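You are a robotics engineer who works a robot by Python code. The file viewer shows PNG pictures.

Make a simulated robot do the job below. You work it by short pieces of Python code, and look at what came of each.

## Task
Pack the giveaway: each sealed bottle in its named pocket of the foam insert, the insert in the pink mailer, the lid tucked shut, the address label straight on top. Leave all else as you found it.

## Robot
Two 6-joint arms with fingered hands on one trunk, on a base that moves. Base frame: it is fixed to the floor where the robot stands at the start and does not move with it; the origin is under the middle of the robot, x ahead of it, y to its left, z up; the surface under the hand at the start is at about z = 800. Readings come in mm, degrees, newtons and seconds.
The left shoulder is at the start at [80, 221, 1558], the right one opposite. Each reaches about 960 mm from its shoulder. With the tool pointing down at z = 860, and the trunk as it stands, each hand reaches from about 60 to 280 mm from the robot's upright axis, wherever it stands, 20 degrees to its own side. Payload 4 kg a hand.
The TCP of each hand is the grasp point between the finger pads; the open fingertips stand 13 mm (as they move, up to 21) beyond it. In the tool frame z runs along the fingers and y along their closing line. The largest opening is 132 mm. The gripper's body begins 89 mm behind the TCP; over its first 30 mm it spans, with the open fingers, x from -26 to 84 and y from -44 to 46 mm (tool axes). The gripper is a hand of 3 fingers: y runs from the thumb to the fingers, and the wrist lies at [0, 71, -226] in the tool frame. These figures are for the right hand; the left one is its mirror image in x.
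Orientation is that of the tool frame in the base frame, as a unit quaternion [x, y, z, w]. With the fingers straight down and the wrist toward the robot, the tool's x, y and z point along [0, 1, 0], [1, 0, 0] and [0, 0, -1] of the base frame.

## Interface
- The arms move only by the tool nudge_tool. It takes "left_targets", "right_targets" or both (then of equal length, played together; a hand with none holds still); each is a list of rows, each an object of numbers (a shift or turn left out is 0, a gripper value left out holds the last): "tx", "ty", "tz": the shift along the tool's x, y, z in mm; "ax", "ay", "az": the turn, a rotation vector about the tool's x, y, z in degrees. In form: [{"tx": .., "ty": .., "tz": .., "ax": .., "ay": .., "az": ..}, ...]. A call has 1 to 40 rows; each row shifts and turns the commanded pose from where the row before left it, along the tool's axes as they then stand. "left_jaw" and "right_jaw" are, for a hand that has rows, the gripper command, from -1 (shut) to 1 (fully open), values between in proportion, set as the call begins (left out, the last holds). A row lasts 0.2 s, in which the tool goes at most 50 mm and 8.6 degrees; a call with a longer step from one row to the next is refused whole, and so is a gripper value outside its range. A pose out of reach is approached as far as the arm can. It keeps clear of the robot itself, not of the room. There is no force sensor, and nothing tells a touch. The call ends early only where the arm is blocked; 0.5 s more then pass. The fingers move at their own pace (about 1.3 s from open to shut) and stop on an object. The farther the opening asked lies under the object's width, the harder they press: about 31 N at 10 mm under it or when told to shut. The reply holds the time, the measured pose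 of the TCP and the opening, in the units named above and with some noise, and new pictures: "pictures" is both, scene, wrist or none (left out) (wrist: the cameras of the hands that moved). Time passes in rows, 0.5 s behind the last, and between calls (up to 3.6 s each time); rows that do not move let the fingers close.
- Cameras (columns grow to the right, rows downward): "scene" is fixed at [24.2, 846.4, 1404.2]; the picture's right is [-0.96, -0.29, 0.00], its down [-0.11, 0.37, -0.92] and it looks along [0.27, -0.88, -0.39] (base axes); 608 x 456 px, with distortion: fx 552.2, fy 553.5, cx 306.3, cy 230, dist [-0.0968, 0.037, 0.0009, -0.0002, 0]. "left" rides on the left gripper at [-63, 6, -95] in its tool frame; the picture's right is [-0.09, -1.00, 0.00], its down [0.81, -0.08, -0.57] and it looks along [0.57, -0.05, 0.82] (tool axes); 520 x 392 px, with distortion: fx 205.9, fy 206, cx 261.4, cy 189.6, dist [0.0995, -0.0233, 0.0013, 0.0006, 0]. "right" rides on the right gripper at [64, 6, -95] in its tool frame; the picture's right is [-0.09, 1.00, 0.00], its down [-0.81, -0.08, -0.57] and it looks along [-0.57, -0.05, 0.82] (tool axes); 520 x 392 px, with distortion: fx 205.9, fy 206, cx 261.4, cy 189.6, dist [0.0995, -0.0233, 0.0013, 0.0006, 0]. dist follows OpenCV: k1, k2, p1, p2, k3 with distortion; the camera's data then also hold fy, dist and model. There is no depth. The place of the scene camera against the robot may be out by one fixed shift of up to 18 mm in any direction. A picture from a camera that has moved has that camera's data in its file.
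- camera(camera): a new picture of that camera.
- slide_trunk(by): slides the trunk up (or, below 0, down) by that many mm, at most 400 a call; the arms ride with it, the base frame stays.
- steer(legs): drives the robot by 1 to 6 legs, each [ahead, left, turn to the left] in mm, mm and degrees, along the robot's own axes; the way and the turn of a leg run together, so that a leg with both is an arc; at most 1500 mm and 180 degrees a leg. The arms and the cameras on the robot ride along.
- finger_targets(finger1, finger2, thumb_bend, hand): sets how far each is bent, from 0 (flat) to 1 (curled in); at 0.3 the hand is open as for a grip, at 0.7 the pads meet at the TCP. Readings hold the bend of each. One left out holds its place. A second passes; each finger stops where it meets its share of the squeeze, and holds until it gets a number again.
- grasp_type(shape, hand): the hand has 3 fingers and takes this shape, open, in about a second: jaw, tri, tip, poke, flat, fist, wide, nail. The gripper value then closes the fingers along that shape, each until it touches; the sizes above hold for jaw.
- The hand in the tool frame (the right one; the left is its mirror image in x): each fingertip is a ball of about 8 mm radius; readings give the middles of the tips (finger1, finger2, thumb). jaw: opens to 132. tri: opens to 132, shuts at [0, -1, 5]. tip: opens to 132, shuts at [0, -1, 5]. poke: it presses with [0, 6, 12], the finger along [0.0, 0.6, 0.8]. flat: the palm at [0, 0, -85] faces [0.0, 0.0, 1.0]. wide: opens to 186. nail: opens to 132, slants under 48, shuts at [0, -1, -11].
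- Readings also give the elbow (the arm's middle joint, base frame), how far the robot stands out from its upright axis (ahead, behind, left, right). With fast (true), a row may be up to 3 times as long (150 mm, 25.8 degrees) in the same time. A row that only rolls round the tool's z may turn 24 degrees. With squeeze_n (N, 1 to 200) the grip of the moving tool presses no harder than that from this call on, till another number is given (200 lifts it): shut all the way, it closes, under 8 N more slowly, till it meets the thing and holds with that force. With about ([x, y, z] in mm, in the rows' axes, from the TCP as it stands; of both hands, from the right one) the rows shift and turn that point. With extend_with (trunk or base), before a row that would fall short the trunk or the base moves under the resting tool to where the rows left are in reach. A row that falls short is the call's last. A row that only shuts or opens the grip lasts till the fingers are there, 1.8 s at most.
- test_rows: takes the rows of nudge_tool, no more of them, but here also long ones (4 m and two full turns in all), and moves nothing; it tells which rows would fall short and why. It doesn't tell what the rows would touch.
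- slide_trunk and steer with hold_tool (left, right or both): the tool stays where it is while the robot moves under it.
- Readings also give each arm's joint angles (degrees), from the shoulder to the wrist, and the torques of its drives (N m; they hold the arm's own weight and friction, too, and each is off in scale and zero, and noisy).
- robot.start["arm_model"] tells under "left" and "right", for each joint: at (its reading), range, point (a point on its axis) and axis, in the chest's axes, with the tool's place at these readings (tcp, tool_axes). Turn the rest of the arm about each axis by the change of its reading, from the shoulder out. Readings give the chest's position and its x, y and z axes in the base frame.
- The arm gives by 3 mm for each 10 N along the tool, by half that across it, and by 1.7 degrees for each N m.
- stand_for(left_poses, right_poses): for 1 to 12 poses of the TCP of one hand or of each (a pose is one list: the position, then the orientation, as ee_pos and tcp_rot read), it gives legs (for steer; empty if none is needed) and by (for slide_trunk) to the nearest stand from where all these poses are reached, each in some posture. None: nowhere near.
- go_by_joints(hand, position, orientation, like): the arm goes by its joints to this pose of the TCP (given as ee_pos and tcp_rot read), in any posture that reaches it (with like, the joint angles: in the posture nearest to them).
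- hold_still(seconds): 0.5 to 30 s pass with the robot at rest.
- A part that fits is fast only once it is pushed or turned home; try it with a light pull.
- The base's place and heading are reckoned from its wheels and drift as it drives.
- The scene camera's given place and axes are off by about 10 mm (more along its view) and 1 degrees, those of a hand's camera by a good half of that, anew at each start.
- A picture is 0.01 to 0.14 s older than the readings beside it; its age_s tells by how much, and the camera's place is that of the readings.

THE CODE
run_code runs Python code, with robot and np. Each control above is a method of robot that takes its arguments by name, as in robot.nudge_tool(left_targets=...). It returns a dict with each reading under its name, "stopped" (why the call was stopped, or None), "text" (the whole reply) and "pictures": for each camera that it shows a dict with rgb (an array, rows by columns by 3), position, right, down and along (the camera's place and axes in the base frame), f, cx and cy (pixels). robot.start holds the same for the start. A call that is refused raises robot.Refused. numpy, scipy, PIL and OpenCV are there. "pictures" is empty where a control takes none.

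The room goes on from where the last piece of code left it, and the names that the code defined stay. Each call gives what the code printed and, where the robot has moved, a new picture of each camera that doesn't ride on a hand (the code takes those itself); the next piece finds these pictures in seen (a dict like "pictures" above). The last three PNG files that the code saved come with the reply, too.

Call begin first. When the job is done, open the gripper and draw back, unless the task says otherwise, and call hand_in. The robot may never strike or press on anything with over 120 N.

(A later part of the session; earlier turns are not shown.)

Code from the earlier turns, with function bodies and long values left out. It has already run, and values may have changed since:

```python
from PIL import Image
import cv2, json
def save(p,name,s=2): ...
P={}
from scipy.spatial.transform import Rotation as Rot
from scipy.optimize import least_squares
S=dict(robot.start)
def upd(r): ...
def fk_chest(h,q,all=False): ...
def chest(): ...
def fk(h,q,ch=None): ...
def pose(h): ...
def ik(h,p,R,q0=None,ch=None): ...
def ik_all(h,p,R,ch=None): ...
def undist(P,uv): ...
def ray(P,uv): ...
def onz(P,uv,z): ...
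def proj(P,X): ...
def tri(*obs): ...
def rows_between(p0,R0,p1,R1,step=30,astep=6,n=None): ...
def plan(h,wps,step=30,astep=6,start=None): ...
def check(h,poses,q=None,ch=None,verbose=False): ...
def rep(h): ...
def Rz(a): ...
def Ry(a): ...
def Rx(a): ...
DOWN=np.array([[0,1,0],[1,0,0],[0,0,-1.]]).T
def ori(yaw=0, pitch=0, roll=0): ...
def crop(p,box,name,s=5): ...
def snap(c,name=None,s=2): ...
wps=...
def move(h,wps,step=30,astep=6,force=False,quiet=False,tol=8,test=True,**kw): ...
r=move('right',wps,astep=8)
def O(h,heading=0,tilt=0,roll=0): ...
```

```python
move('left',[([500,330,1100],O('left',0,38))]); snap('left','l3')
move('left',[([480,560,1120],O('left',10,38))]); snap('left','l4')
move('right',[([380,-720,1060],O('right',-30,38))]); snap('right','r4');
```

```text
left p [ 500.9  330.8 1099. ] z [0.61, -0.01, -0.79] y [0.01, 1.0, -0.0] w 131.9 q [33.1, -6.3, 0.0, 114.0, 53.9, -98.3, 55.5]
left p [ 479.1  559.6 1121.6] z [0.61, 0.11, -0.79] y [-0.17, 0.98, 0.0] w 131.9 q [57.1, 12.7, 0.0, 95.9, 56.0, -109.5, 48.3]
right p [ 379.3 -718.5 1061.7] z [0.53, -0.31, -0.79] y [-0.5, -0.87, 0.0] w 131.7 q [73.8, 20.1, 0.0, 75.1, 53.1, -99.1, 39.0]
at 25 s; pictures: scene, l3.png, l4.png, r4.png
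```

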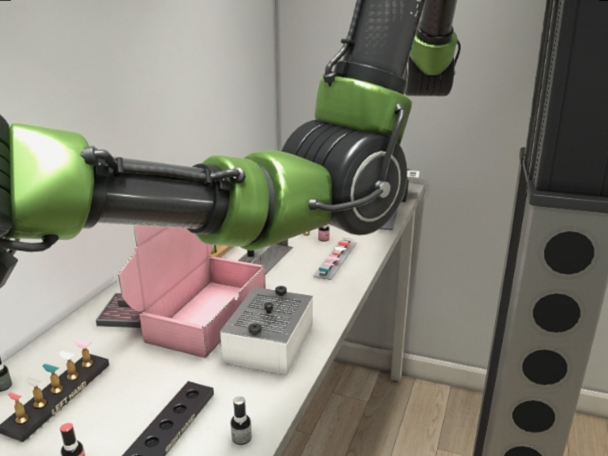

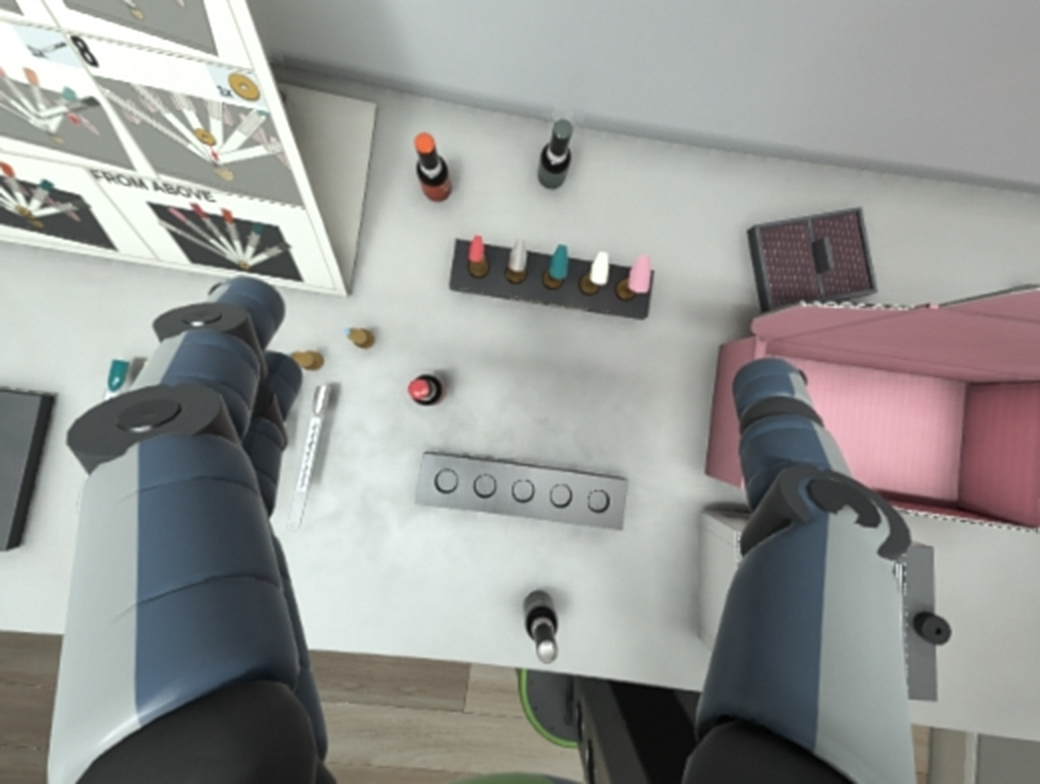

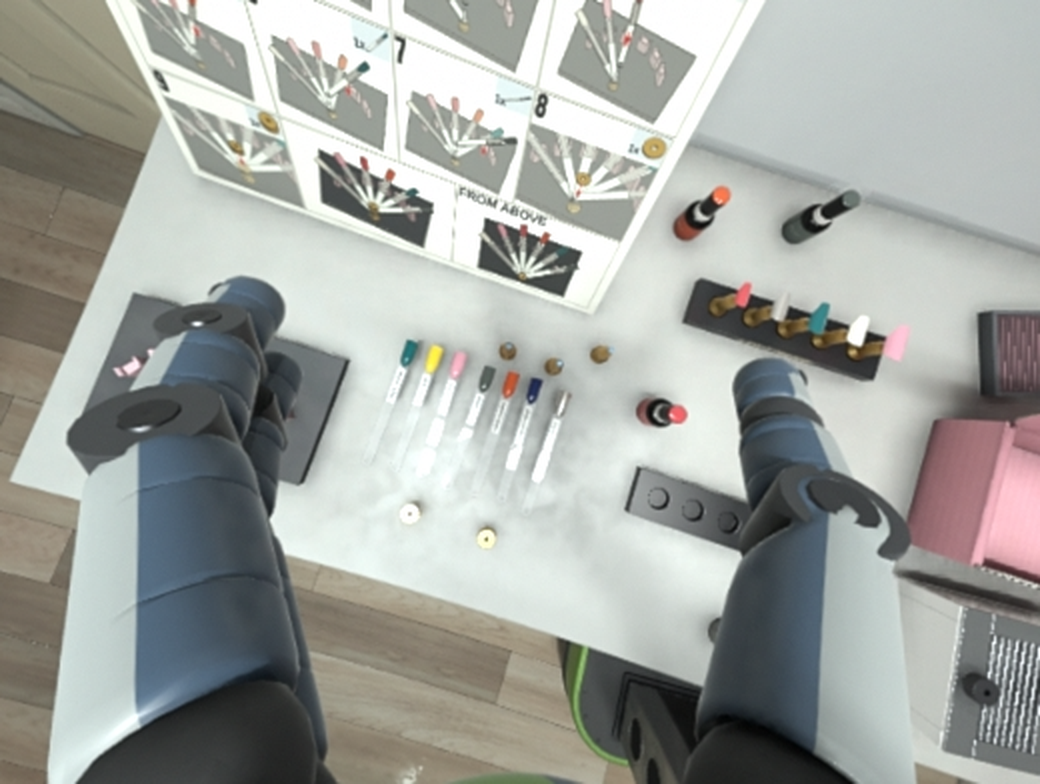

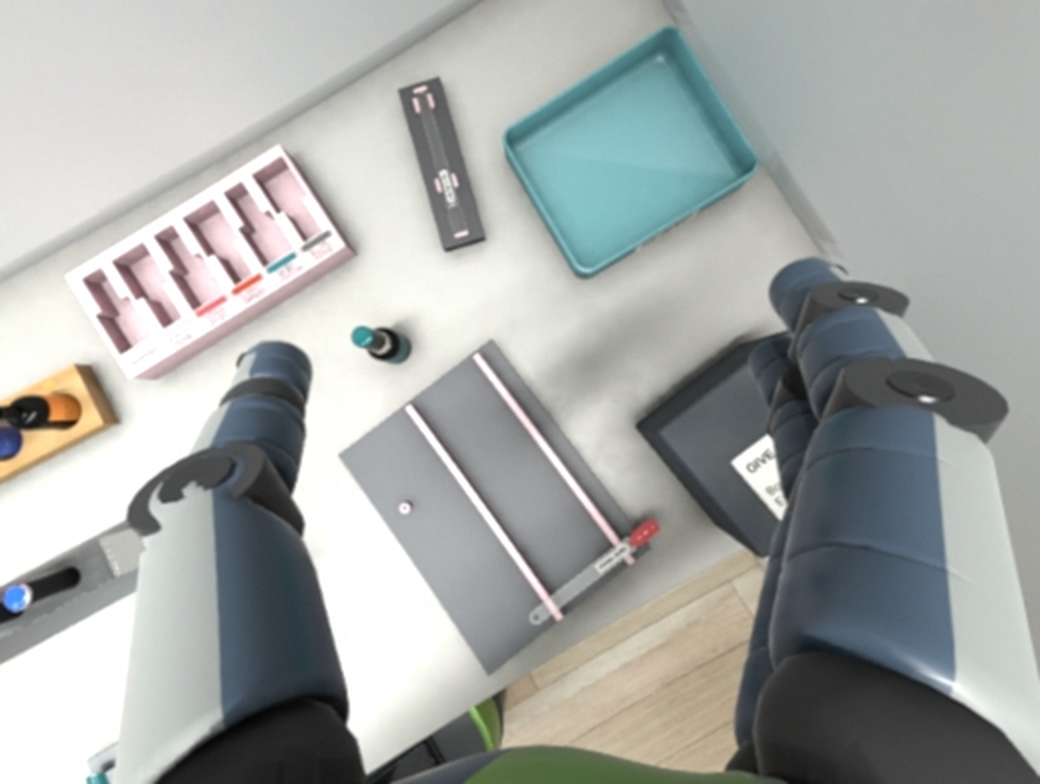

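```python
def T2(*obs): return tri(*[(P[n],(u/2,v/2)) for n,u,v in obs])
def Z2(n,u,v,z=800): return onz(P[n],(u/2,v/2),z)
print('orange top',T2(('l2',185,199),('l3',425,144),('l4',721,196)))
print('green top',T2(('l2',318,191),('l3',562,130),('l4',850,200)))
print('coral top',T2(('l3',420,390),('l4',678,414)))
print('silver top',T2(('l3',547,650),('scene',478,801)))
print('teal top',T2(('r3',685,596),('r4',362,336)))
print('pink top',T2(('r2',609,651),('scene',648,430)))
print('insert TL',T2(('r2',569,258),('r3',404,324),('r4',66,275)))
print('insert TR',T2(('r2',815,239),('r3',670,307),('r4',280,146)))
print('insert BL',T2(('r2',574,369),('r3',411,453),('r4',130,378)))
print('insert BR',T2(('r3',677,442),('r4',346,250)))
print('plate corner',T2(('r2',698,529),('r3',549,623),('r4',339,455)))
print('stand LH corner',T2(('l3',450,289),('l4',684,318)), T2(('l3',646,319),('l4',872,380),('l2',424,352)))
print('RH stand corner',T2(('l3',416,503),('l4',627,510)),T2(('l3',623,529),('l2',387,546)))
print('poster corner',T2(('l3',346,295),('l4',592,313),('l2',135,329)))
print('wall', Z2('l3',500,105),Z2('l3',1000,185),Z2('r3',500,275),Z2('r3',900,255),Z2('r4',660,0),Z2('r4',830,250))
print('edge', Z2('l3',400,655),Z2('l2',540,703),Z2('r4',700,580),Z2('l4',10,482))
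print('box top',[Z2('l2',u,v,866) for u,v in[(473,503),(731,541),(494,371),(740,408)]])
```

```text
orange top (array([700.1, 412.9, 863.9]), [1.3, 1.0, 1.2])
green top (array([726.1, 298.4, 861.8]), [1.7, 0.3, 1.7])
coral top (array([495.7, 402.4, 860.1]), [0.4, 0.4])
silver top (array([300.7, 281.9, 877.2]), [4.3, 4.3])
teal top (array([ 486.4, -630. ,  864.6]), [0.5, 0.5])
pink top (array([ 373.3, -438.8,  883.1]), [3.4, 3.4])
insert TL (array([ 691.1, -436.8,  816.6]), [1.2, 0.6, 0.7])
insert TR (array([ 685.4, -652. ,  815.5]), [0.9, 1.2, 0.8])
insert BL (array([ 584.9, -434.1,  817.3]), [1.0, 0.4, 0.6])
insert BR (array([ 578.2, -648.3,  814.7]), [1.3, 1.3])
plate corner (array([ 432.5, -535. ,  797.6]), [0.6, 0.8, 0.5])
stand LH corner (array([601. , 392.6, 796.4]), [1.8, 1.8]) (array([584.6, 192.5, 802. ]), [1.1, 0.4, 0.7])
RH stand corner (array([389.5, 407.3, 802.1]), [1.1, 1.1]) (array([375.5, 206.6, 805.6]), [0.0, 0.0])
poster corner (array([583.5, 490.6, 796.9]), [0.5, 0.4, 0.4])
wall [785.1 354.9 800. ] [ 744.3 -153.5  800. ] [ 729.2 -517.5  800. ] [ 711.4 -828.6  800. ] [ 601.4 -998.5  800. ] [ 337.9 -988.4  800. ]
edge [253.6 408.5 800. ] [234.5  34.8 800. ] [ 170.6 -740.   800. ] [290.1 973.3 800. ]
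box top [array([433.5, 119. , 866. ]), array([ 417.3, -129. ,  866. ]), array([561.3, 110.1, 866. ]), array([ 544.7, -138.6,  866. ])]
at 25 s; pictures: none, as the robot has not moved
```

```python
move('left',[([470,330,1060],O('left',0,40))])
move('right',[([520,-520,1020],O('right',0,38))])
r=upd(robot.slide_trunk(by=-170,hold_tool='both')); print(r['stopped']); rep('left'); rep('right'); print(S['chest position'],S['left_elbow'],S['right_elbow'])
move('right',[([630,-540,905],O('right',0,35))]); snap('right','r5',3);
crop(P['r5'],(130,70,400,260),'c1.png',5)
```

```text
left p [ 470.8  329.6 1059.4] z [0.64, -0.0, -0.77] y [-0.0, 1.0, -0.0] w 131.9 q [36.6, -11.8, 0.0, 111.8, 54.5, -95.2, 46.2]
right p [ 518.1 -521.2 1020.3] z [0.62, -0.01, -0.78] y [-0.01, -1.0, 0.0] w 131.7 q [51.4, 14.5, 0.0, 76.2, 52.3, -101.9, 30.9]
None
left p [ 468.7  328.9 1059.5] z [0.64, -0.0, -0.77] y [-0.0, 1.0, -0.0] w 131.9 q [36.7, -6.3, 0.0, 129.7, 58.6, -108.2, 66.1]
right p [ 517.3 -521.1 1019.9] z [0.62, -0.0, -0.78] y [-0.01, -1.0, -0.0] w 131.7 q [51.4, 16.4, 0.0, 95.9, 58.3, -114.3, 49.5]
[2.3, -1.2, 1453.0] [76.3, 221.3, 1073.4] [169.0, -334.9, 1102.5]
right p [ 632.5 -540.9  905.2] z [0.58, 0.01, -0.82] y [0.0, -1.0, -0.01] w 131.7 q [42.9, 33.2, 0.0, 51.7, 50.7, -93.5, 33.0]
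at 35 s; pictures: scene, r5.png, c1.png
```

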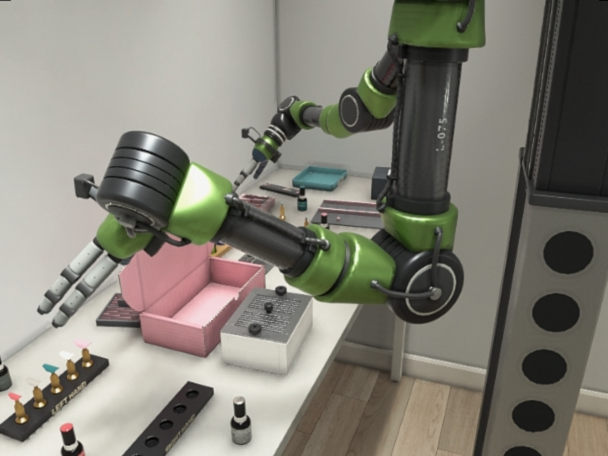

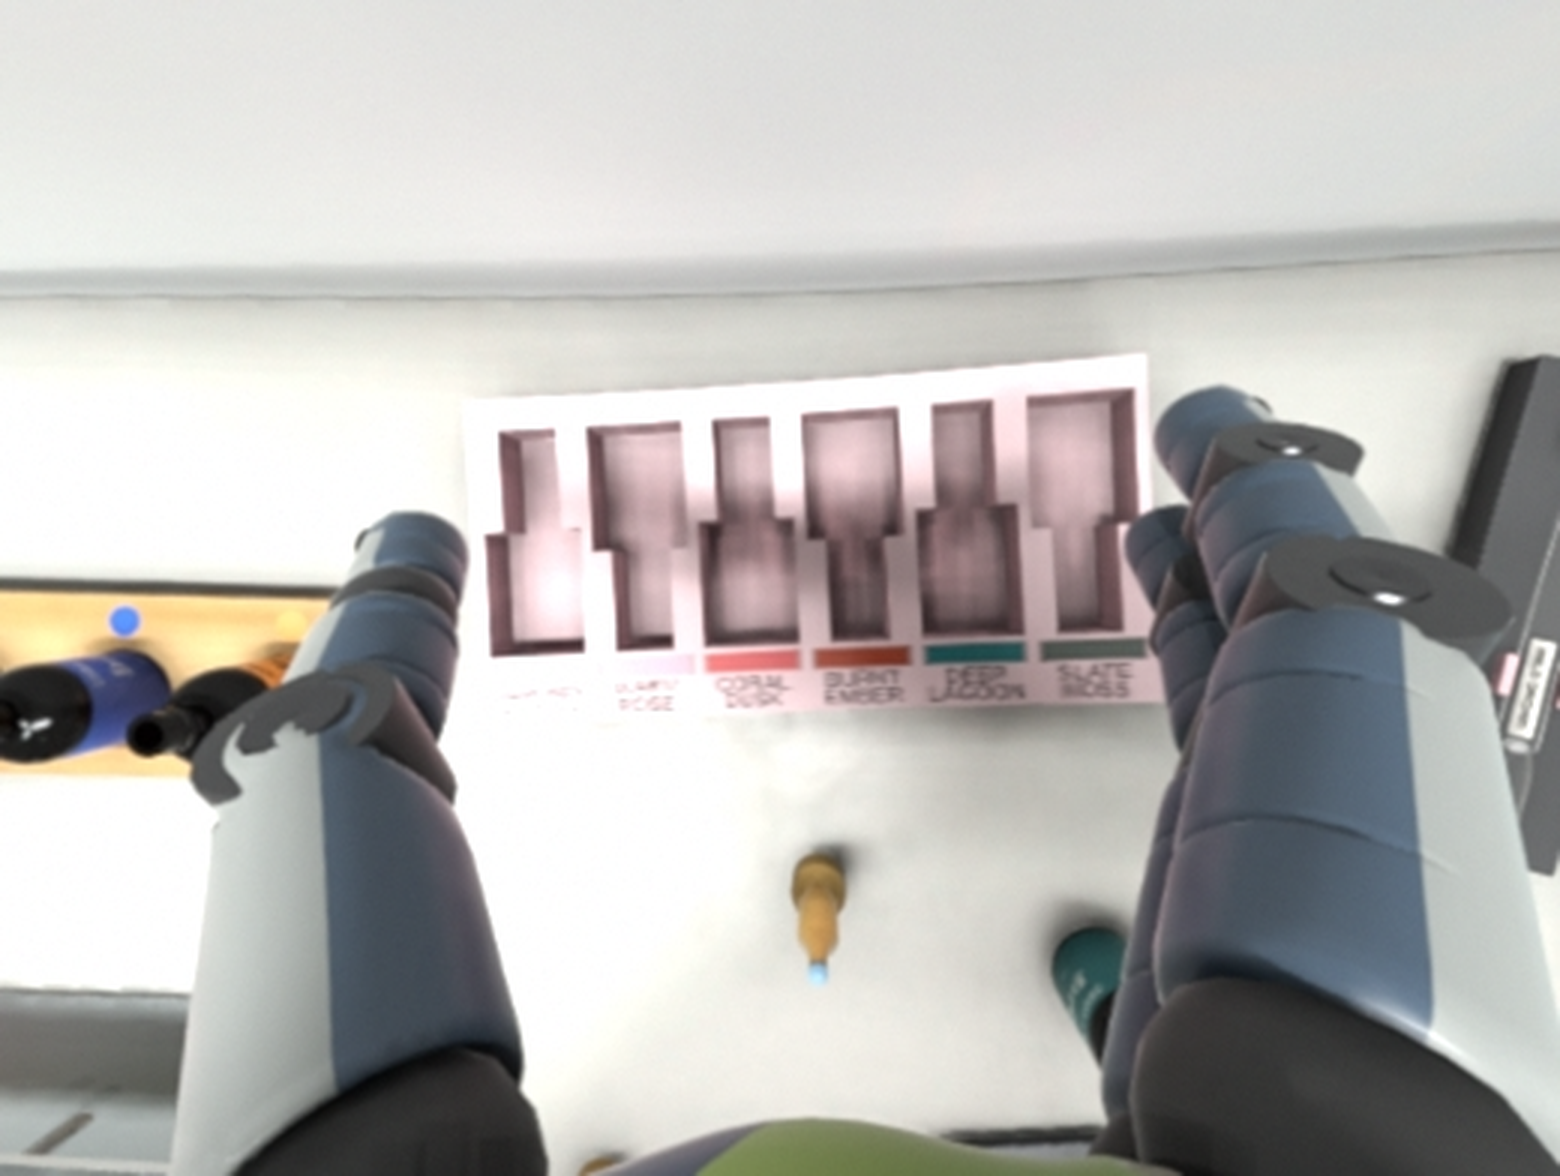

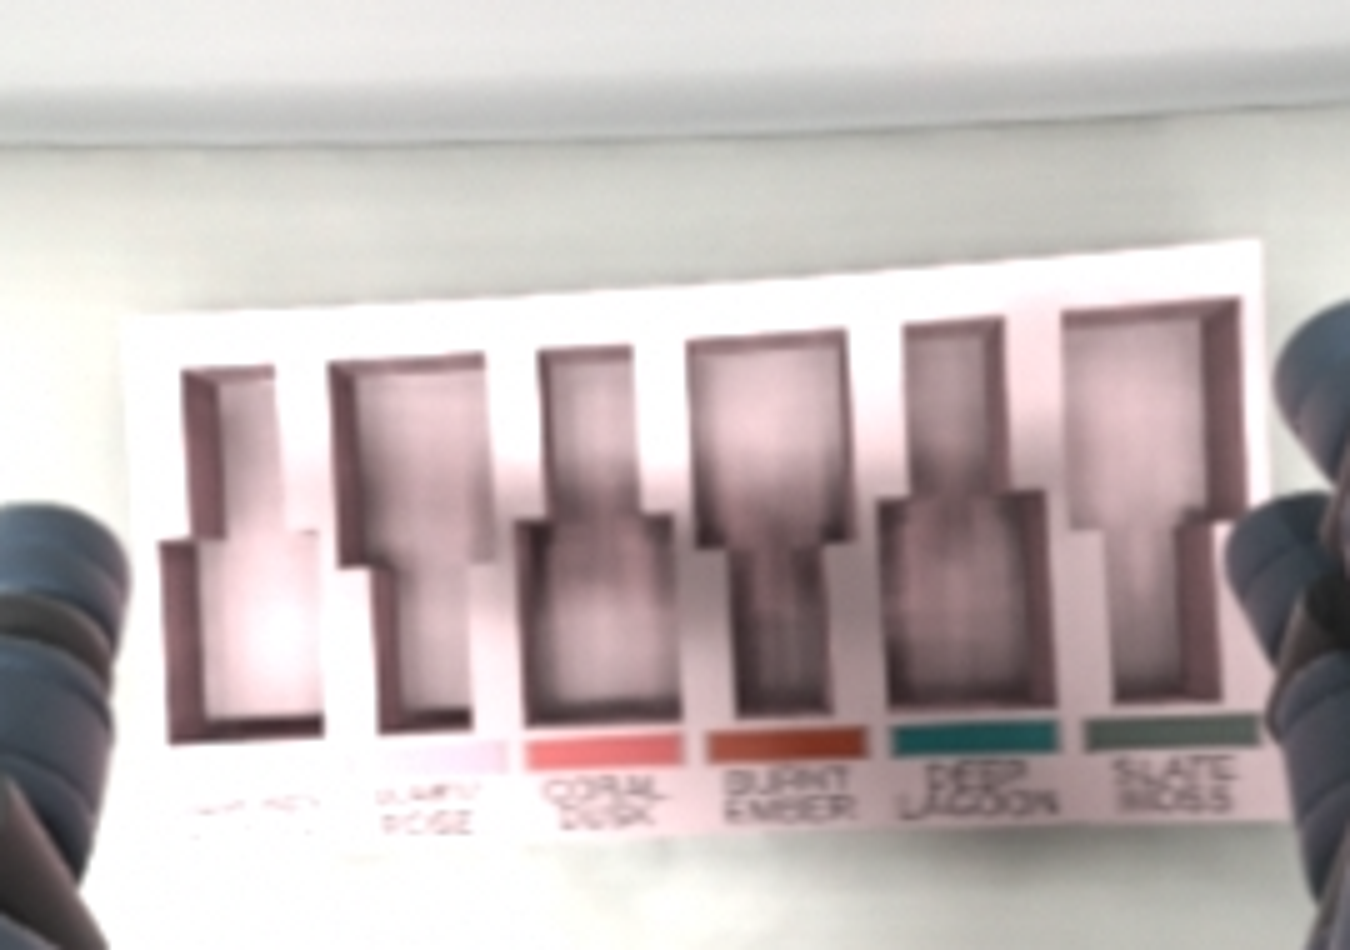

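```python
def snap(c,name=None,s=2,show=True):
    r=robot.camera(camera=c); upd(r); p=r['pictures'][c]; p['cam']=c
    if c!='scene': p['tcp']=pose(c)
    if name:
        P[name]=p
        if show: save(p,name+'.png',s)
    return p
views=[([590,-540,945],O('right',0,55)),([570,-560,945],O('right',-45,35)),([590,-520,950],O('right',45,35)),([560,-540,940],O('right',0,12)),([600,-500,950],O('right',75,22))]
for i,(p,R) in enumerate(views):
    print(i,ik('right',np.array(p,float),R))
```

```text
0 (array([ 50. ,  20.6,   0. ,  68.8,  63.7, -94.9,  21.2]), np.float64(5.248581545845297e-13))
1 (array([ 40.3,  12.4,   0. ,  89.7,  40.1, -69.7,  78.4]), np.float64(5.220612879667531e-13))
2 (array([  43.1,   61.7,    0. ,    4. ,   29. , -108.4,  -12.8]), np.float64(4.4785629422385226e-13))
3 (array([  41.9,   33.8,    0. ,   62.1,   39.3, -112.7,   54. ]), np.float64(2.263675834012439e-10))
4 (array([  33.7,   61.3,    0. ,   11.2,    4.3, -115. ,  -26. ]), np.float64(18.18663349661761))
at 35 s; pictures: none, as the robot has not moved
```

```python
views=[([590,-540,945],O('right',0,55)),([570,-560,950],O('right',-45,35)),([580,-560,950],O('right',-80,25)),([560,-540,940],O('right',0,14)),([570,-490,940],O('right',30,38))]
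for i,(p,R) in enumerate(views):
    move('right',[(p,R)]); robot.hold_still(seconds=.5); snap('right','rc%d'%i,show=False)
def sheet(names,out='sheet.png',s=1.5,cols=2):
    ims=[Image.fromarray(P[n]['rgb']) for n in names]; w,h=int(ims[0].width*s),int(ims[0].height*s)
    rows=(len(ims)+cols-1)//cols; o=Image.new('RGB',(w*cols,h*rows))
    for i,im in enumerate(ims): o.paste(im.resize((w,h),Image.LANCZOS),((i%cols)*w,(i//cols)*h))
    o.save(out)
sheet(['rc%d'%i for i in range(5)])
```

```text
right p [ 588.6 -538.3  944.6] z [0.81, -0.0, -0.58] y [0.0, -1.0, 0.0] w 131.7 q [50.2, 19.8, 0.0, 70.7, 63.4, -95.6, 22.2]
right p [ 569.7 -560.9  952.2] z [0.41, -0.4, -0.82] y [-0.7, -0.71, -0.01] w 131.7 q [40.9, 11.8, 0.0, 91.6, 40.6, -70.8, 78.5]
right p [ 579.9 -559.1  948.6] z [0.07, -0.42, -0.91] y [-0.99, -0.17, 0.0] w 131.7 q [31.9, 16.9, 0.0, 87.6, 12.3, -60.1, 127.3]
right p [ 559.4 -540.9  939.6] z [0.24, 0.0, -0.97] y [-0.0, -1.0, -0.0] w 131.7 q [42.8, 32.2, 0.0, 64.8, 40.8, -112.8, 53.1]
NOT MOVED: ik err 23.14707980882574 jump 6.839504614106213 [  44.    32.9    0.    53.9   45.6 -115.    12.1]
Traceback (most recent call last):
  File "code14", line 4, in <module>
    move('right',[(p,R)]); robot.hold_still(seconds=.5); snap('right','rc%d'%i,show=False)
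    ~~~~^^^^^^^^^^^^^^^^^
  File "code7", line 7, in move
    print('NOT MOVED: ik err',w,'jump',j,q); raise RuntimeError('ik')
                                             ^^^^^^^^^^^^^^^^^^^^^^^^
RuntimeError: ik
at 47 s; pictures: scene
```

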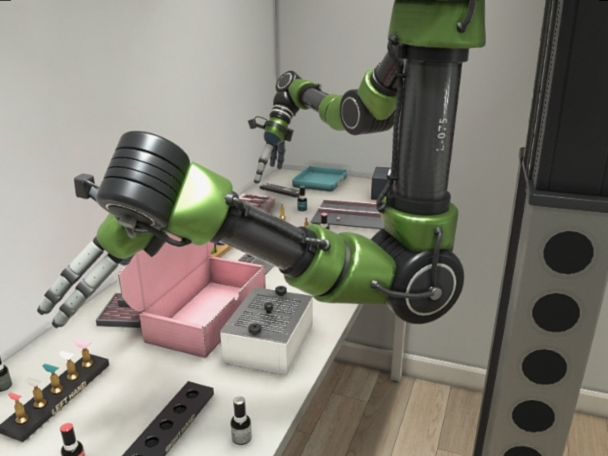

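```python
def sheet(names,out='sheet.png',s=1.5,cols=2):
    ims=[Image.fromarray(P[n]['rgb']) for n in names]; w,h=int(ims[0].width*s),int(ims[0].height*s)
    rows=(len(ims)+cols-1)//cols; o=Image.new('RGB',(w*cols,h*rows))
    for i,im in enumerate(ims): o.paste(im.resize((w,h),Image.LANCZOS),((i%cols)*w,(i//cols)*h))
    o.save(out)
move('right',[([590,-540,940],O('right',-30,20)),([620,-540,940],O('right',-110,15))]); robot.hold_still(seconds=.5); snap('right','rc4',show=False)
sheet(['rc%d'%i for i in range(5)]+['r5'])
```

```text
right p [ 621.6 -540.9  941.2] z [-0.09, -0.25, -0.96] y [-0.94, 0.34, 0.0] w 131.7 q [25.9, 27.0, 0.0, 73.3, -8.8, -58.7, 170.0]
at 52 s; pictures: scene, sheet.png
```

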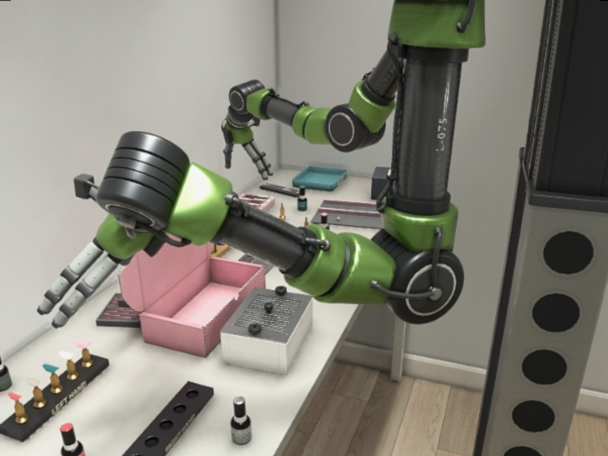

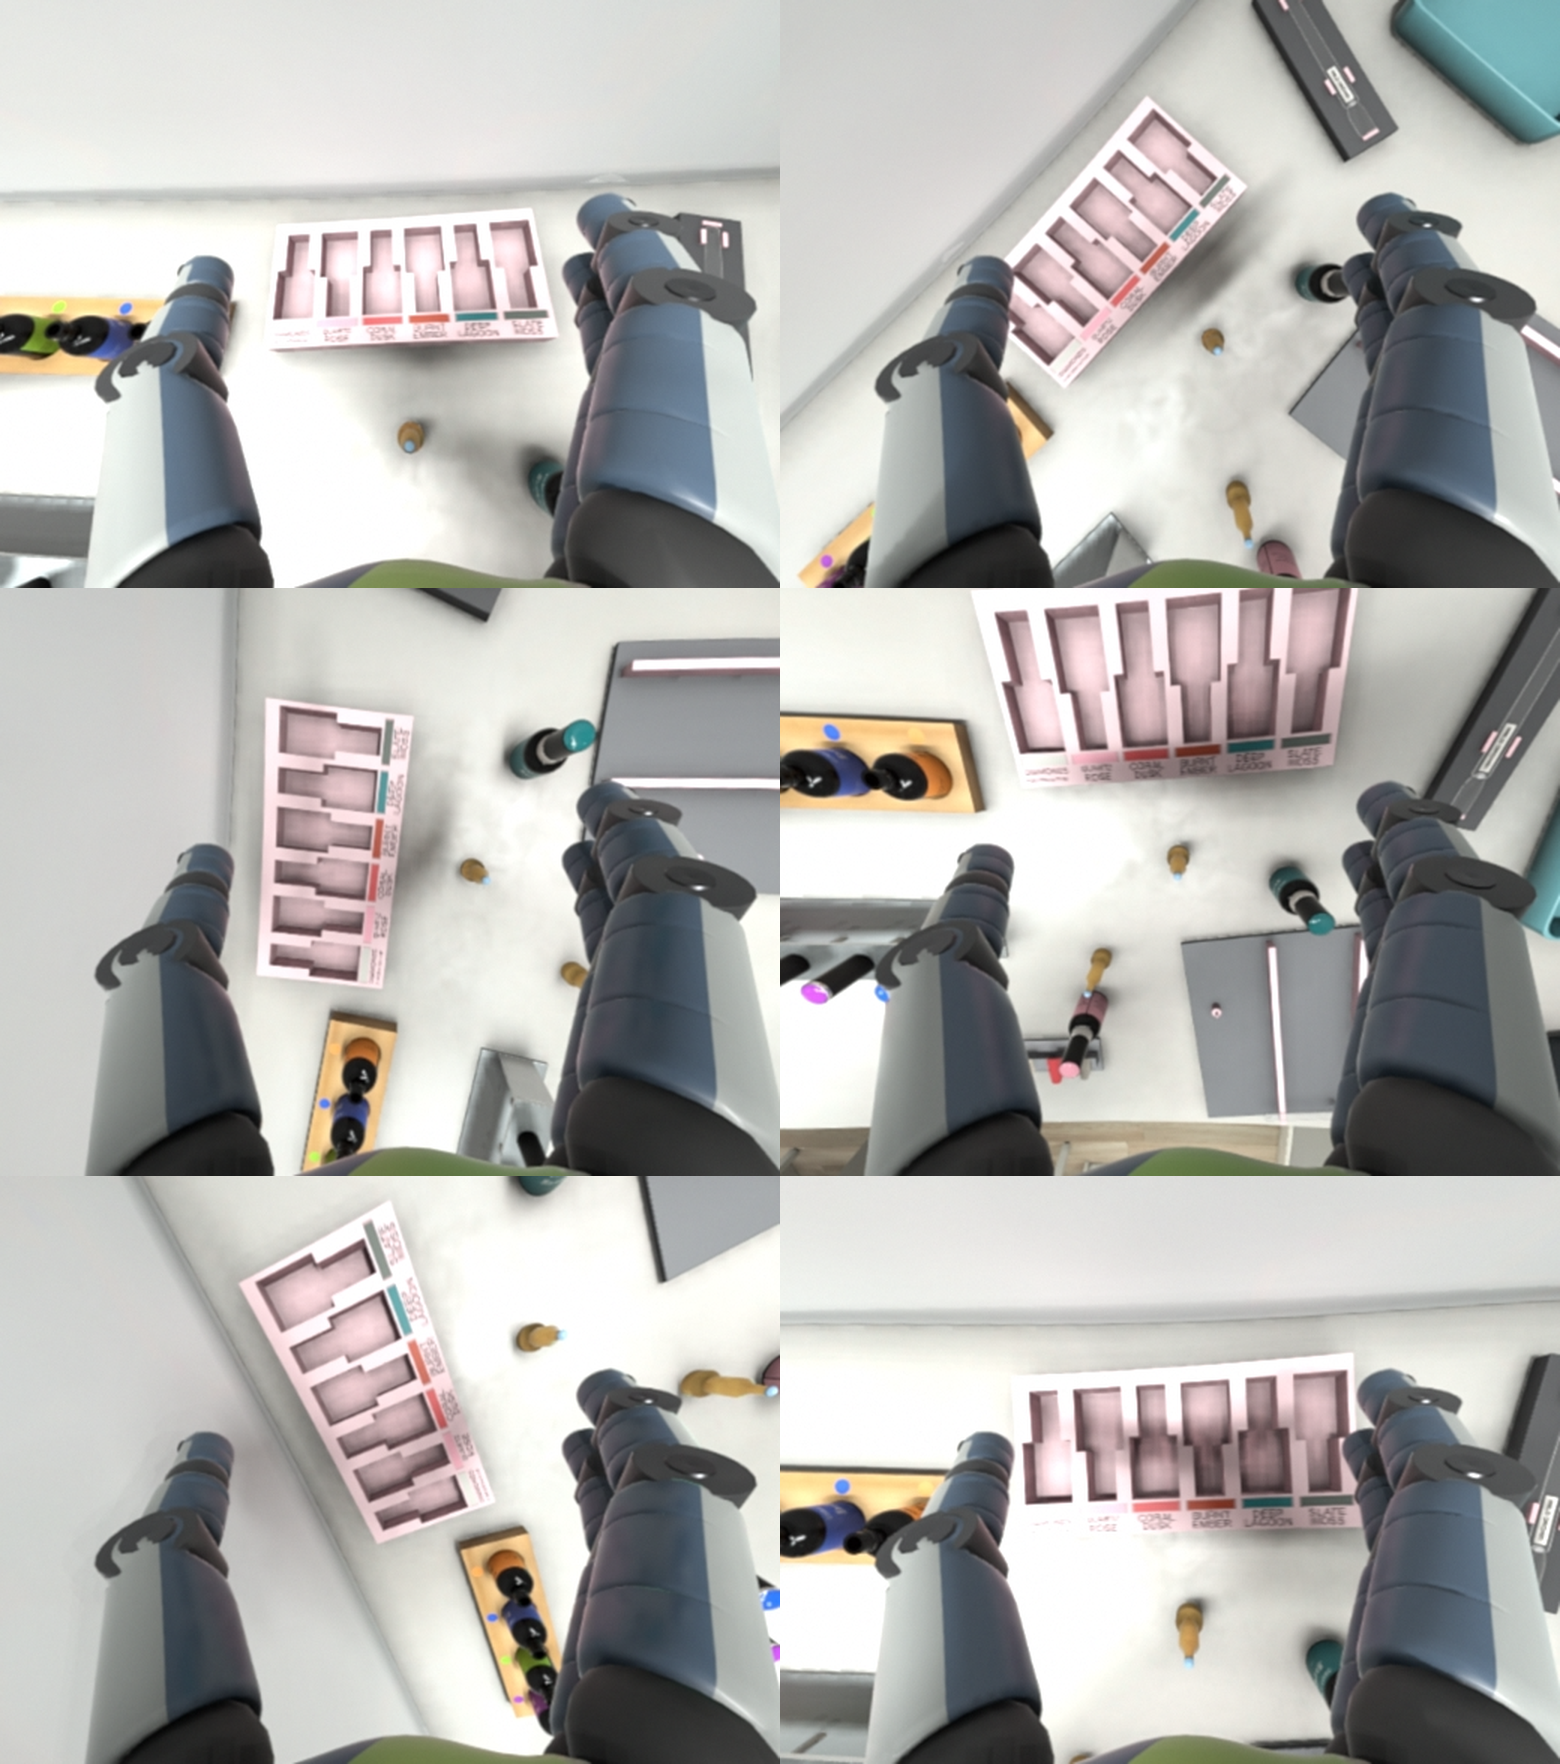

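```python
from scipy import ndimage as ndi
def ortho(p,cx,cy,z,hx,hy,res=0.5):
    # rows: x decreasing (up = +x); cols: y decreasing (right = -y)
    xs=cx+hx-np.arange(0,2*hx+1e-6,res); ys=cy+hy-np.arange(0,2*hy+1e-6,res)
    X,Y=np.meshgrid(xs,ys,indexing='ij'); pts=np.c_[X.ravel(),Y.ravel(),np.full(X.size,z)]
    uv=proj(p,pts).astype(np.float32).reshape(X.shape+(2,))
    d=pts-p['position']; zz=d@p['along']; rr=np.hypot(d@p['right'],d@p['down'])/np.maximum(zz,1e-6)
    uv[((zz<=0)|(rr>1.7)).reshape(X.shape)]=-100
    return cv2.remap(p['rgb'],uv[...,0],uv[...,1],cv2.INTER_CUBIC),xs,ys
def show_ortho(p,cx,cy,z,hx,hy,res,name,grid=20,marks=()):
    im,xs,ys=ortho(p,cx,cy,z,hx,hy,res); im=np.ascontiguousarray(im)
    if grid:
        for x in np.arange(np.ceil(xs[-1]/grid)*grid,xs[0],grid):
            r=int(round((xs[0]-x)/res)); cv2.line(im,(0,r),(12,r),(255,0,0),1); cv2.putText(im,str(int(x)),(14,r+4),0,.4,(255,0,0),1)
            for y in np.arange(np.ceil(ys[-1]/grid)*grid,ys[0],grid):
                c=int(round((ys[0]-y)/res)); cv2.drawMarker(im,(c,r),(0,120,255),cv2.MARKER_CROSS,5,1)
        for y in np.arange(np.ceil(ys[-1]/grid)*grid,ys[0],grid):
            c=int(round((ys[0]-y)/res)); cv2.line(im,(c,0),(c,12),(255,0,0),1); cv2.putText(im,str(int(y)),(c-14,24),0,.4,(255,0,0),1)
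    for m in marks: cv2.drawMarker(im,(int(round((ys[0]-m[1])/res)),int(round((xs[0]-m[0])/res))),(0,255,0),cv2.MARKER_TILTED_CROSS,9,1)
    if name: Image.fromarray(im).save(name)
    return im
def Sh(i,u,v): # sheet coords
    n=(['rc%d'%k for k in range(5)]+['r5'])[i]; return (n,((u-780*(i%2)+.5)/1.5-.5,(v-588*(i//2)+.5)/1.5-.5))
LM=dict(
 coral=[Sh(0,382,321),Sh(1,1123,292),Sh(2,373,882),Sh(3,1146,754),Sh(4,437,1409),Sh(5,1156,1506)],
 ember=[Sh(0,428,319),Sh(1,1153,258),Sh(2,378,838),Sh(3,1197,750),Sh(4,419,1362),Sh(5,1211,1504)],
 lagoon=[Sh(0,475,317),Sh(1,1184,224),Sh(2,383,792),Sh(3,1250,745),Sh(4,400,1309),Sh(5,1267,1502)],
 moss=[Sh(0,522,315),Sh(1,1215,190),Sh(2,388,742),Sh(3,1304,740),Sh(4,378,1249),Sh(5,1326,1500)],
 tip1=[Sh(0,410,446),Sh(1,1217,349),Sh(2,486,880),Sh(3,1177,876),Sh(4,561,1335),Sh(5,1189,1662)],
 tip2=[Sh(1,1249,544),Sh(3,1087,993),Sh(4,771,1391)],
 dot=[Sh(0,126,309),Sh(2,324,1104),Sh(3,831,732),Sh(4,492,1617),Sh(5,842,1486),('r2',(447/2,335/2))],
 tealtop=[Sh(2,578,735),Sh(3,1321,921),('r3',(685/2,596/2)),('r4',(362/2,336/2))],
)
def blob(p,uv,r=16):
    u,v=uv; s=4
    u0,v0=int(round(u))-r,int(round(v))-r
    M=np.array([[1/s,0,u0],[0,1/s,v0]],np.float32)
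    im=cv2.warpAffine(p['rgb'],M,(2*r*s,2*r*s),flags=cv2.INTER_CUBIC|cv2.WARP_INVERSE_MAP,borderMode=cv2.BORDER_REPLICATE).astype(float)
    cu,cv_=int((u-u0)*s),int((v-v0)*s); c=im[cv_-2:cv_+3,cu-2:cu+3].mean((0,1))
    d=np.linalg.norm(im-c,axis=2); lab,n=ndi.label(d<45); m=lab==lab[cv_,cu]
    yy,xx=np.nonzero(m); return (u0+xx.mean()/s,v0+yy.mean()/s)
OBS=[]
for k,l in LM.items():
    for n,uv in l:
        b=blob(P[n],uv,24); 
        if np.hypot(b[0]-uv[0],b[1]-uv[1])>1.6: b=uv
        OBS.append((k,n,b))
for k,l in dict(pc=[('r2',698,529),('r3',549,623),('r4',339,455)],TR=[('r2',815,239),('r3',670,307),('r4',280,146)],TL=[('r2',569,258),('r3',404,324),('r4',66,275)]).items():
    for n,u,v in l: OBS.append((k,n,((u+.5)/2-.5,(v+.5)/2-.5)))
for k,l in dict(pc=[Sh(1,1291,412),Sh(3,1182,941),Sh(4,665,1279)],TR=[Sh(0,531,207),Sh(1,1147,96),Sh(2,266,698),Sh(4,239,1280),Sh(5,1353,1353)],TL=[Sh(0,277,224),Sh(2,257,975),Sh(4,376,1543)]).items():
    for n,uv in l: OBS.append((k,n,uv))
def corr(p,x):
    C=np.array([p['right'],p['down'],p['along']]).T
    q=dict(p); C2=C@Rot.from_rotvec(np.radians(x[3:6])).as_matrix()
    q['position']=p['position']+C@x[:3]; q['right'],q['down'],q['along']=C2.T
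    if len(x)>6: q['f']=p['f']*(1+x[6]/100); q['fy']=p['fy']*(1+x[6]/100)
    return q
def BA(OBS,nx=6):
    ks=sorted({o[0] for o in OBS}); X0=[tri(*[(P[n],uv) for k,n,uv in OBS if k==kk])[0] for kk in ks]
    def f(x):
        X=x[nx:].reshape(-1,3); Q={n:corr(P[n],x[:nx]) for n in {o[1] for o in OBS}}
        return np.r_[np.concatenate([proj(Q[n],X[ks.index(k)])[0]-uv for k,n,uv in OBS]),x[:3]/10,x[3:6]/2]
    x0=np.r_[np.zeros(nx),np.ravel(X0)]; s=least_squares(f,x0,loss='soft_l1')
    print('rms',round(np.sqrt(np.mean(f(x0)**2)),2),'->',round(np.sqrt(np.mean(s.fun**2)),2),np.round(s.x[:nx],2).tolist(),'sd',np.round(.5*np.sqrt(np.diag(np.linalg.inv(s.jac.T@s.jac)))[:nx],2).tolist())
    for k,X in zip(ks,s.x[nx:].reshape(-1,3)): print(k,X)
    return s.x[:nx]
CALR=BA(OBS); BA(OBS,7)
```

```text
rms 1.42 -> 0.56 [-1.46, 3.5, -2.16, 0.24, -0.01, -0.34] sd [0.31, 0.39, 0.42, 0.08, 0.06, 0.07]
TL [ 688.7 -433.9  820.9]
TR [ 684.1 -648.5  820.3]
coral [ 597.4 -522.1  824.7]
dot [ 624.7 -313.3  813.5]
ember [ 596.8 -557.1  824.6]
lagoon [ 596.2 -592.2  823.4]
moss [ 595.6 -627.1  821.5]
pc [ 431.9 -534.4  801.1]
tealtop [ 485.8 -628.4  869. ]
tip1 [ 517.2 -537.3  849.4]
tip2 [ 423.1 -457.4  850.8]
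rms 1.42 -> 0.55 [-1.47, 3.59, -1.15, 0.26, -0.01, -0.34, -0.52] sd [0.31, 0.39, 0.86, 0.08, 0.06, 0.07, 0.39]
TL [ 688.6 -434.1  821.6]
TR [ 683.9 -648.3  821. ]
coral [ 597.4 -522.1  824.7]
dot [ 624.7 -313.1  813.4]
ember [ 596.8 -557.2  824.6]
lagoon [ 596.2 -592.2  823.4]
moss [ 595.6 -627.2  821.5]
pc [ 431.9 -534.5  801.5]
tealtop [ 485.9 -628.3  869.3]
tip1 [ 517.2 -537.3  849.2]
tip2 [ 423.1 -457.3  850.7]
at 52 s; pictures: none, as the robot has not moved
```

```python
CAL={'right':CALR,'left':np.zeros(6)}
RAW=dict(P)
for n in list(P):
    if n.startswith('r'): P[n]=corr(RAW[n],CALR)
def snap(c,name=None,s=2,show=True):
    r=robot.camera(camera=c); upd(r); p=r['pictures'][c]; p['cam']=c
    if c!='scene': p['tcp']=pose(c)
    q=corr(p,CAL[c]) if c in CAL else p
    if name:
        RAW[name]=p; P[name]=q
        if show: save(p,name+'.png',s)
    return q
ims=[show_ortho(P[n],635,-542,823,65,120,.3,None) for n in('rc0','rc2','rc4','r5','rc3','rc1')]
Image.fromarray(np.vstack([np.hstack(ims[0:2]),np.hstack(ims[2:4]),np.hstack(ims[4:6])])).save('o.png')
```

```text
at 52 s; pictures: o.png
```

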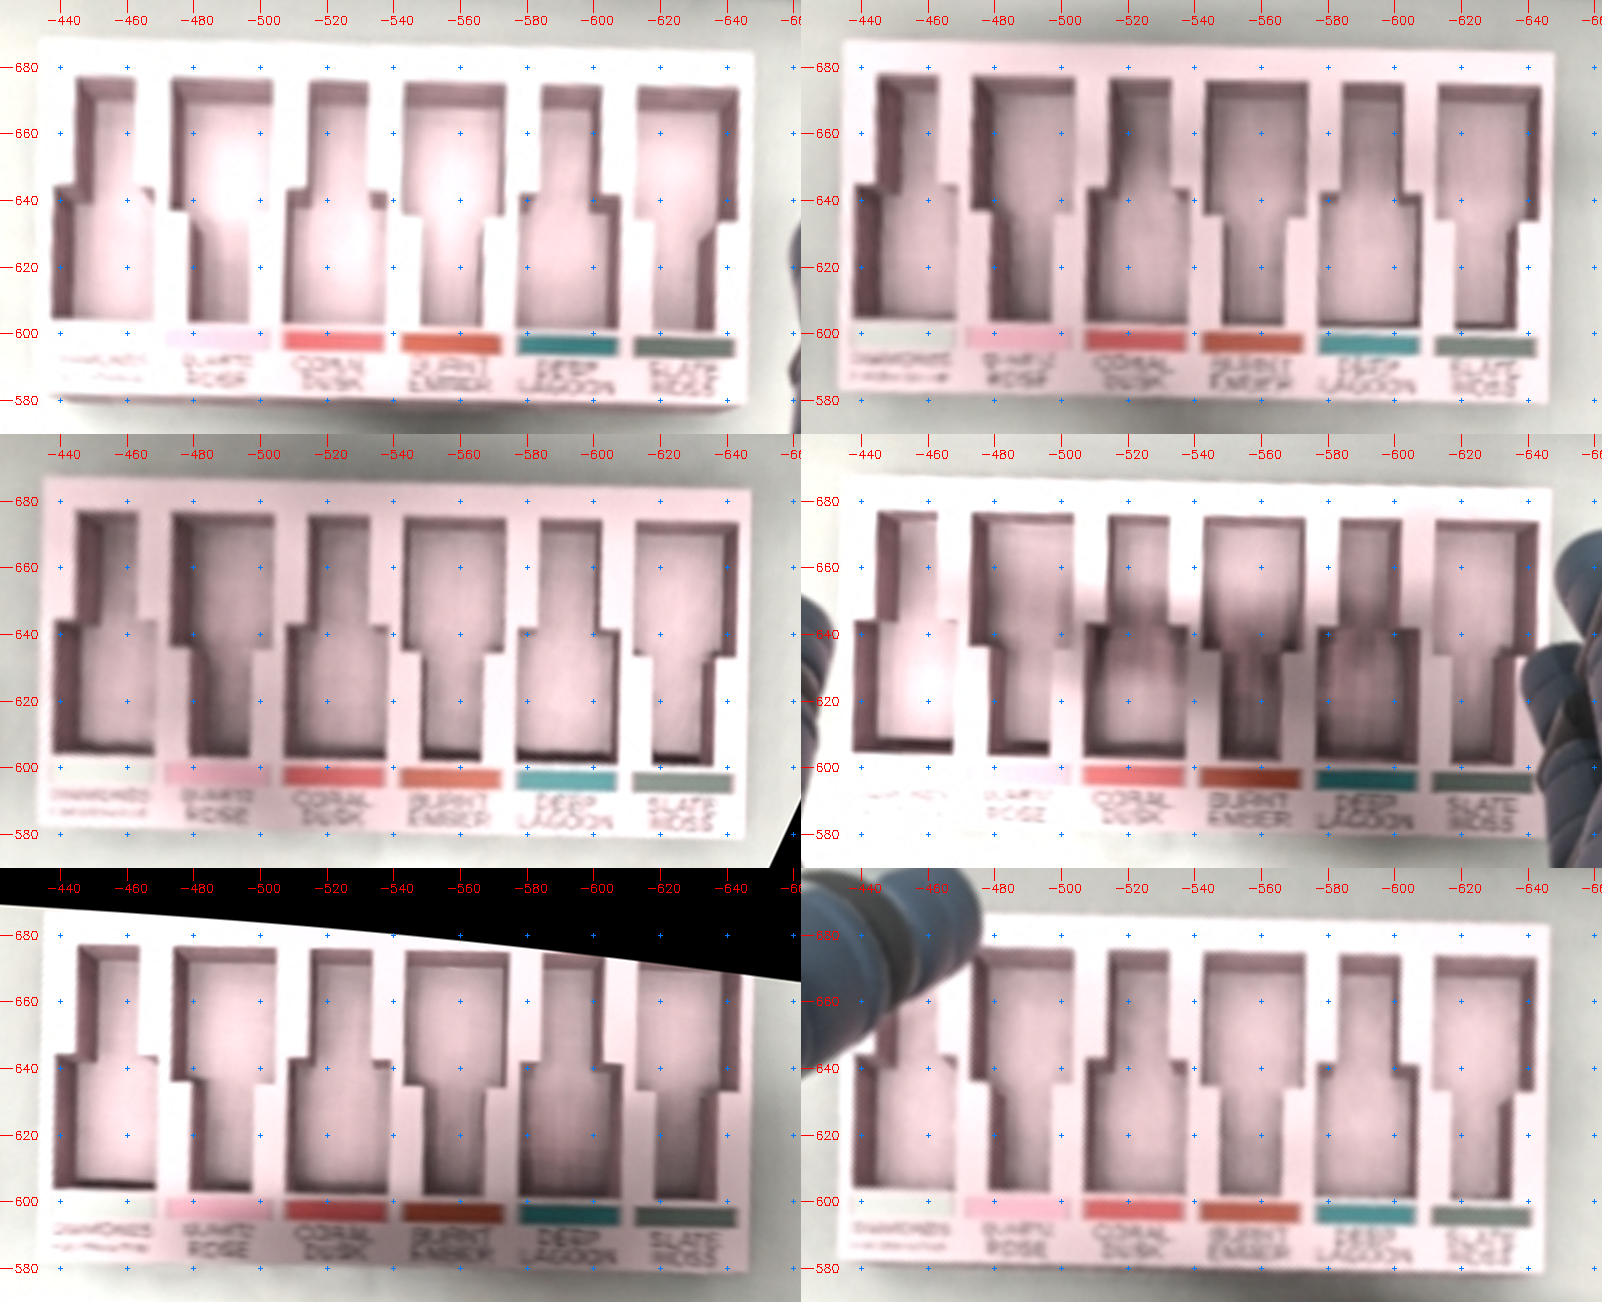

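```python
move('right',[([580,-550,960],O('right',-60,25)),([470,-620,900],O('right',-15,65))]); robot.hold_still(seconds=.5); snap('right','rb1',3)
move('right',[([400,-680,990],O('right',-45,45)),([280,-800,990],O('right',-60,40))]); robot.hold_still(seconds=.5); snap('right','rl1',3);
```

```text
right p [ 470.1 -619.6  898. ] z [0.88, -0.24, -0.42] y [-0.26, -0.97, -0.0] w 131.7 q [67.4, 12.5, 0.0, 66.6, 70.7, -91.1, 4.9]
right p [ 279.7 -798.6  990. ] z [0.32, -0.56, -0.77] y [-0.87, -0.5, 0.0] w 131.7 q [82.5, 18.0, 0.0, 87.6, 51.6, -87.5, 58.6]
at 60 s; pictures: scene, rb1.png, rl1.png
```

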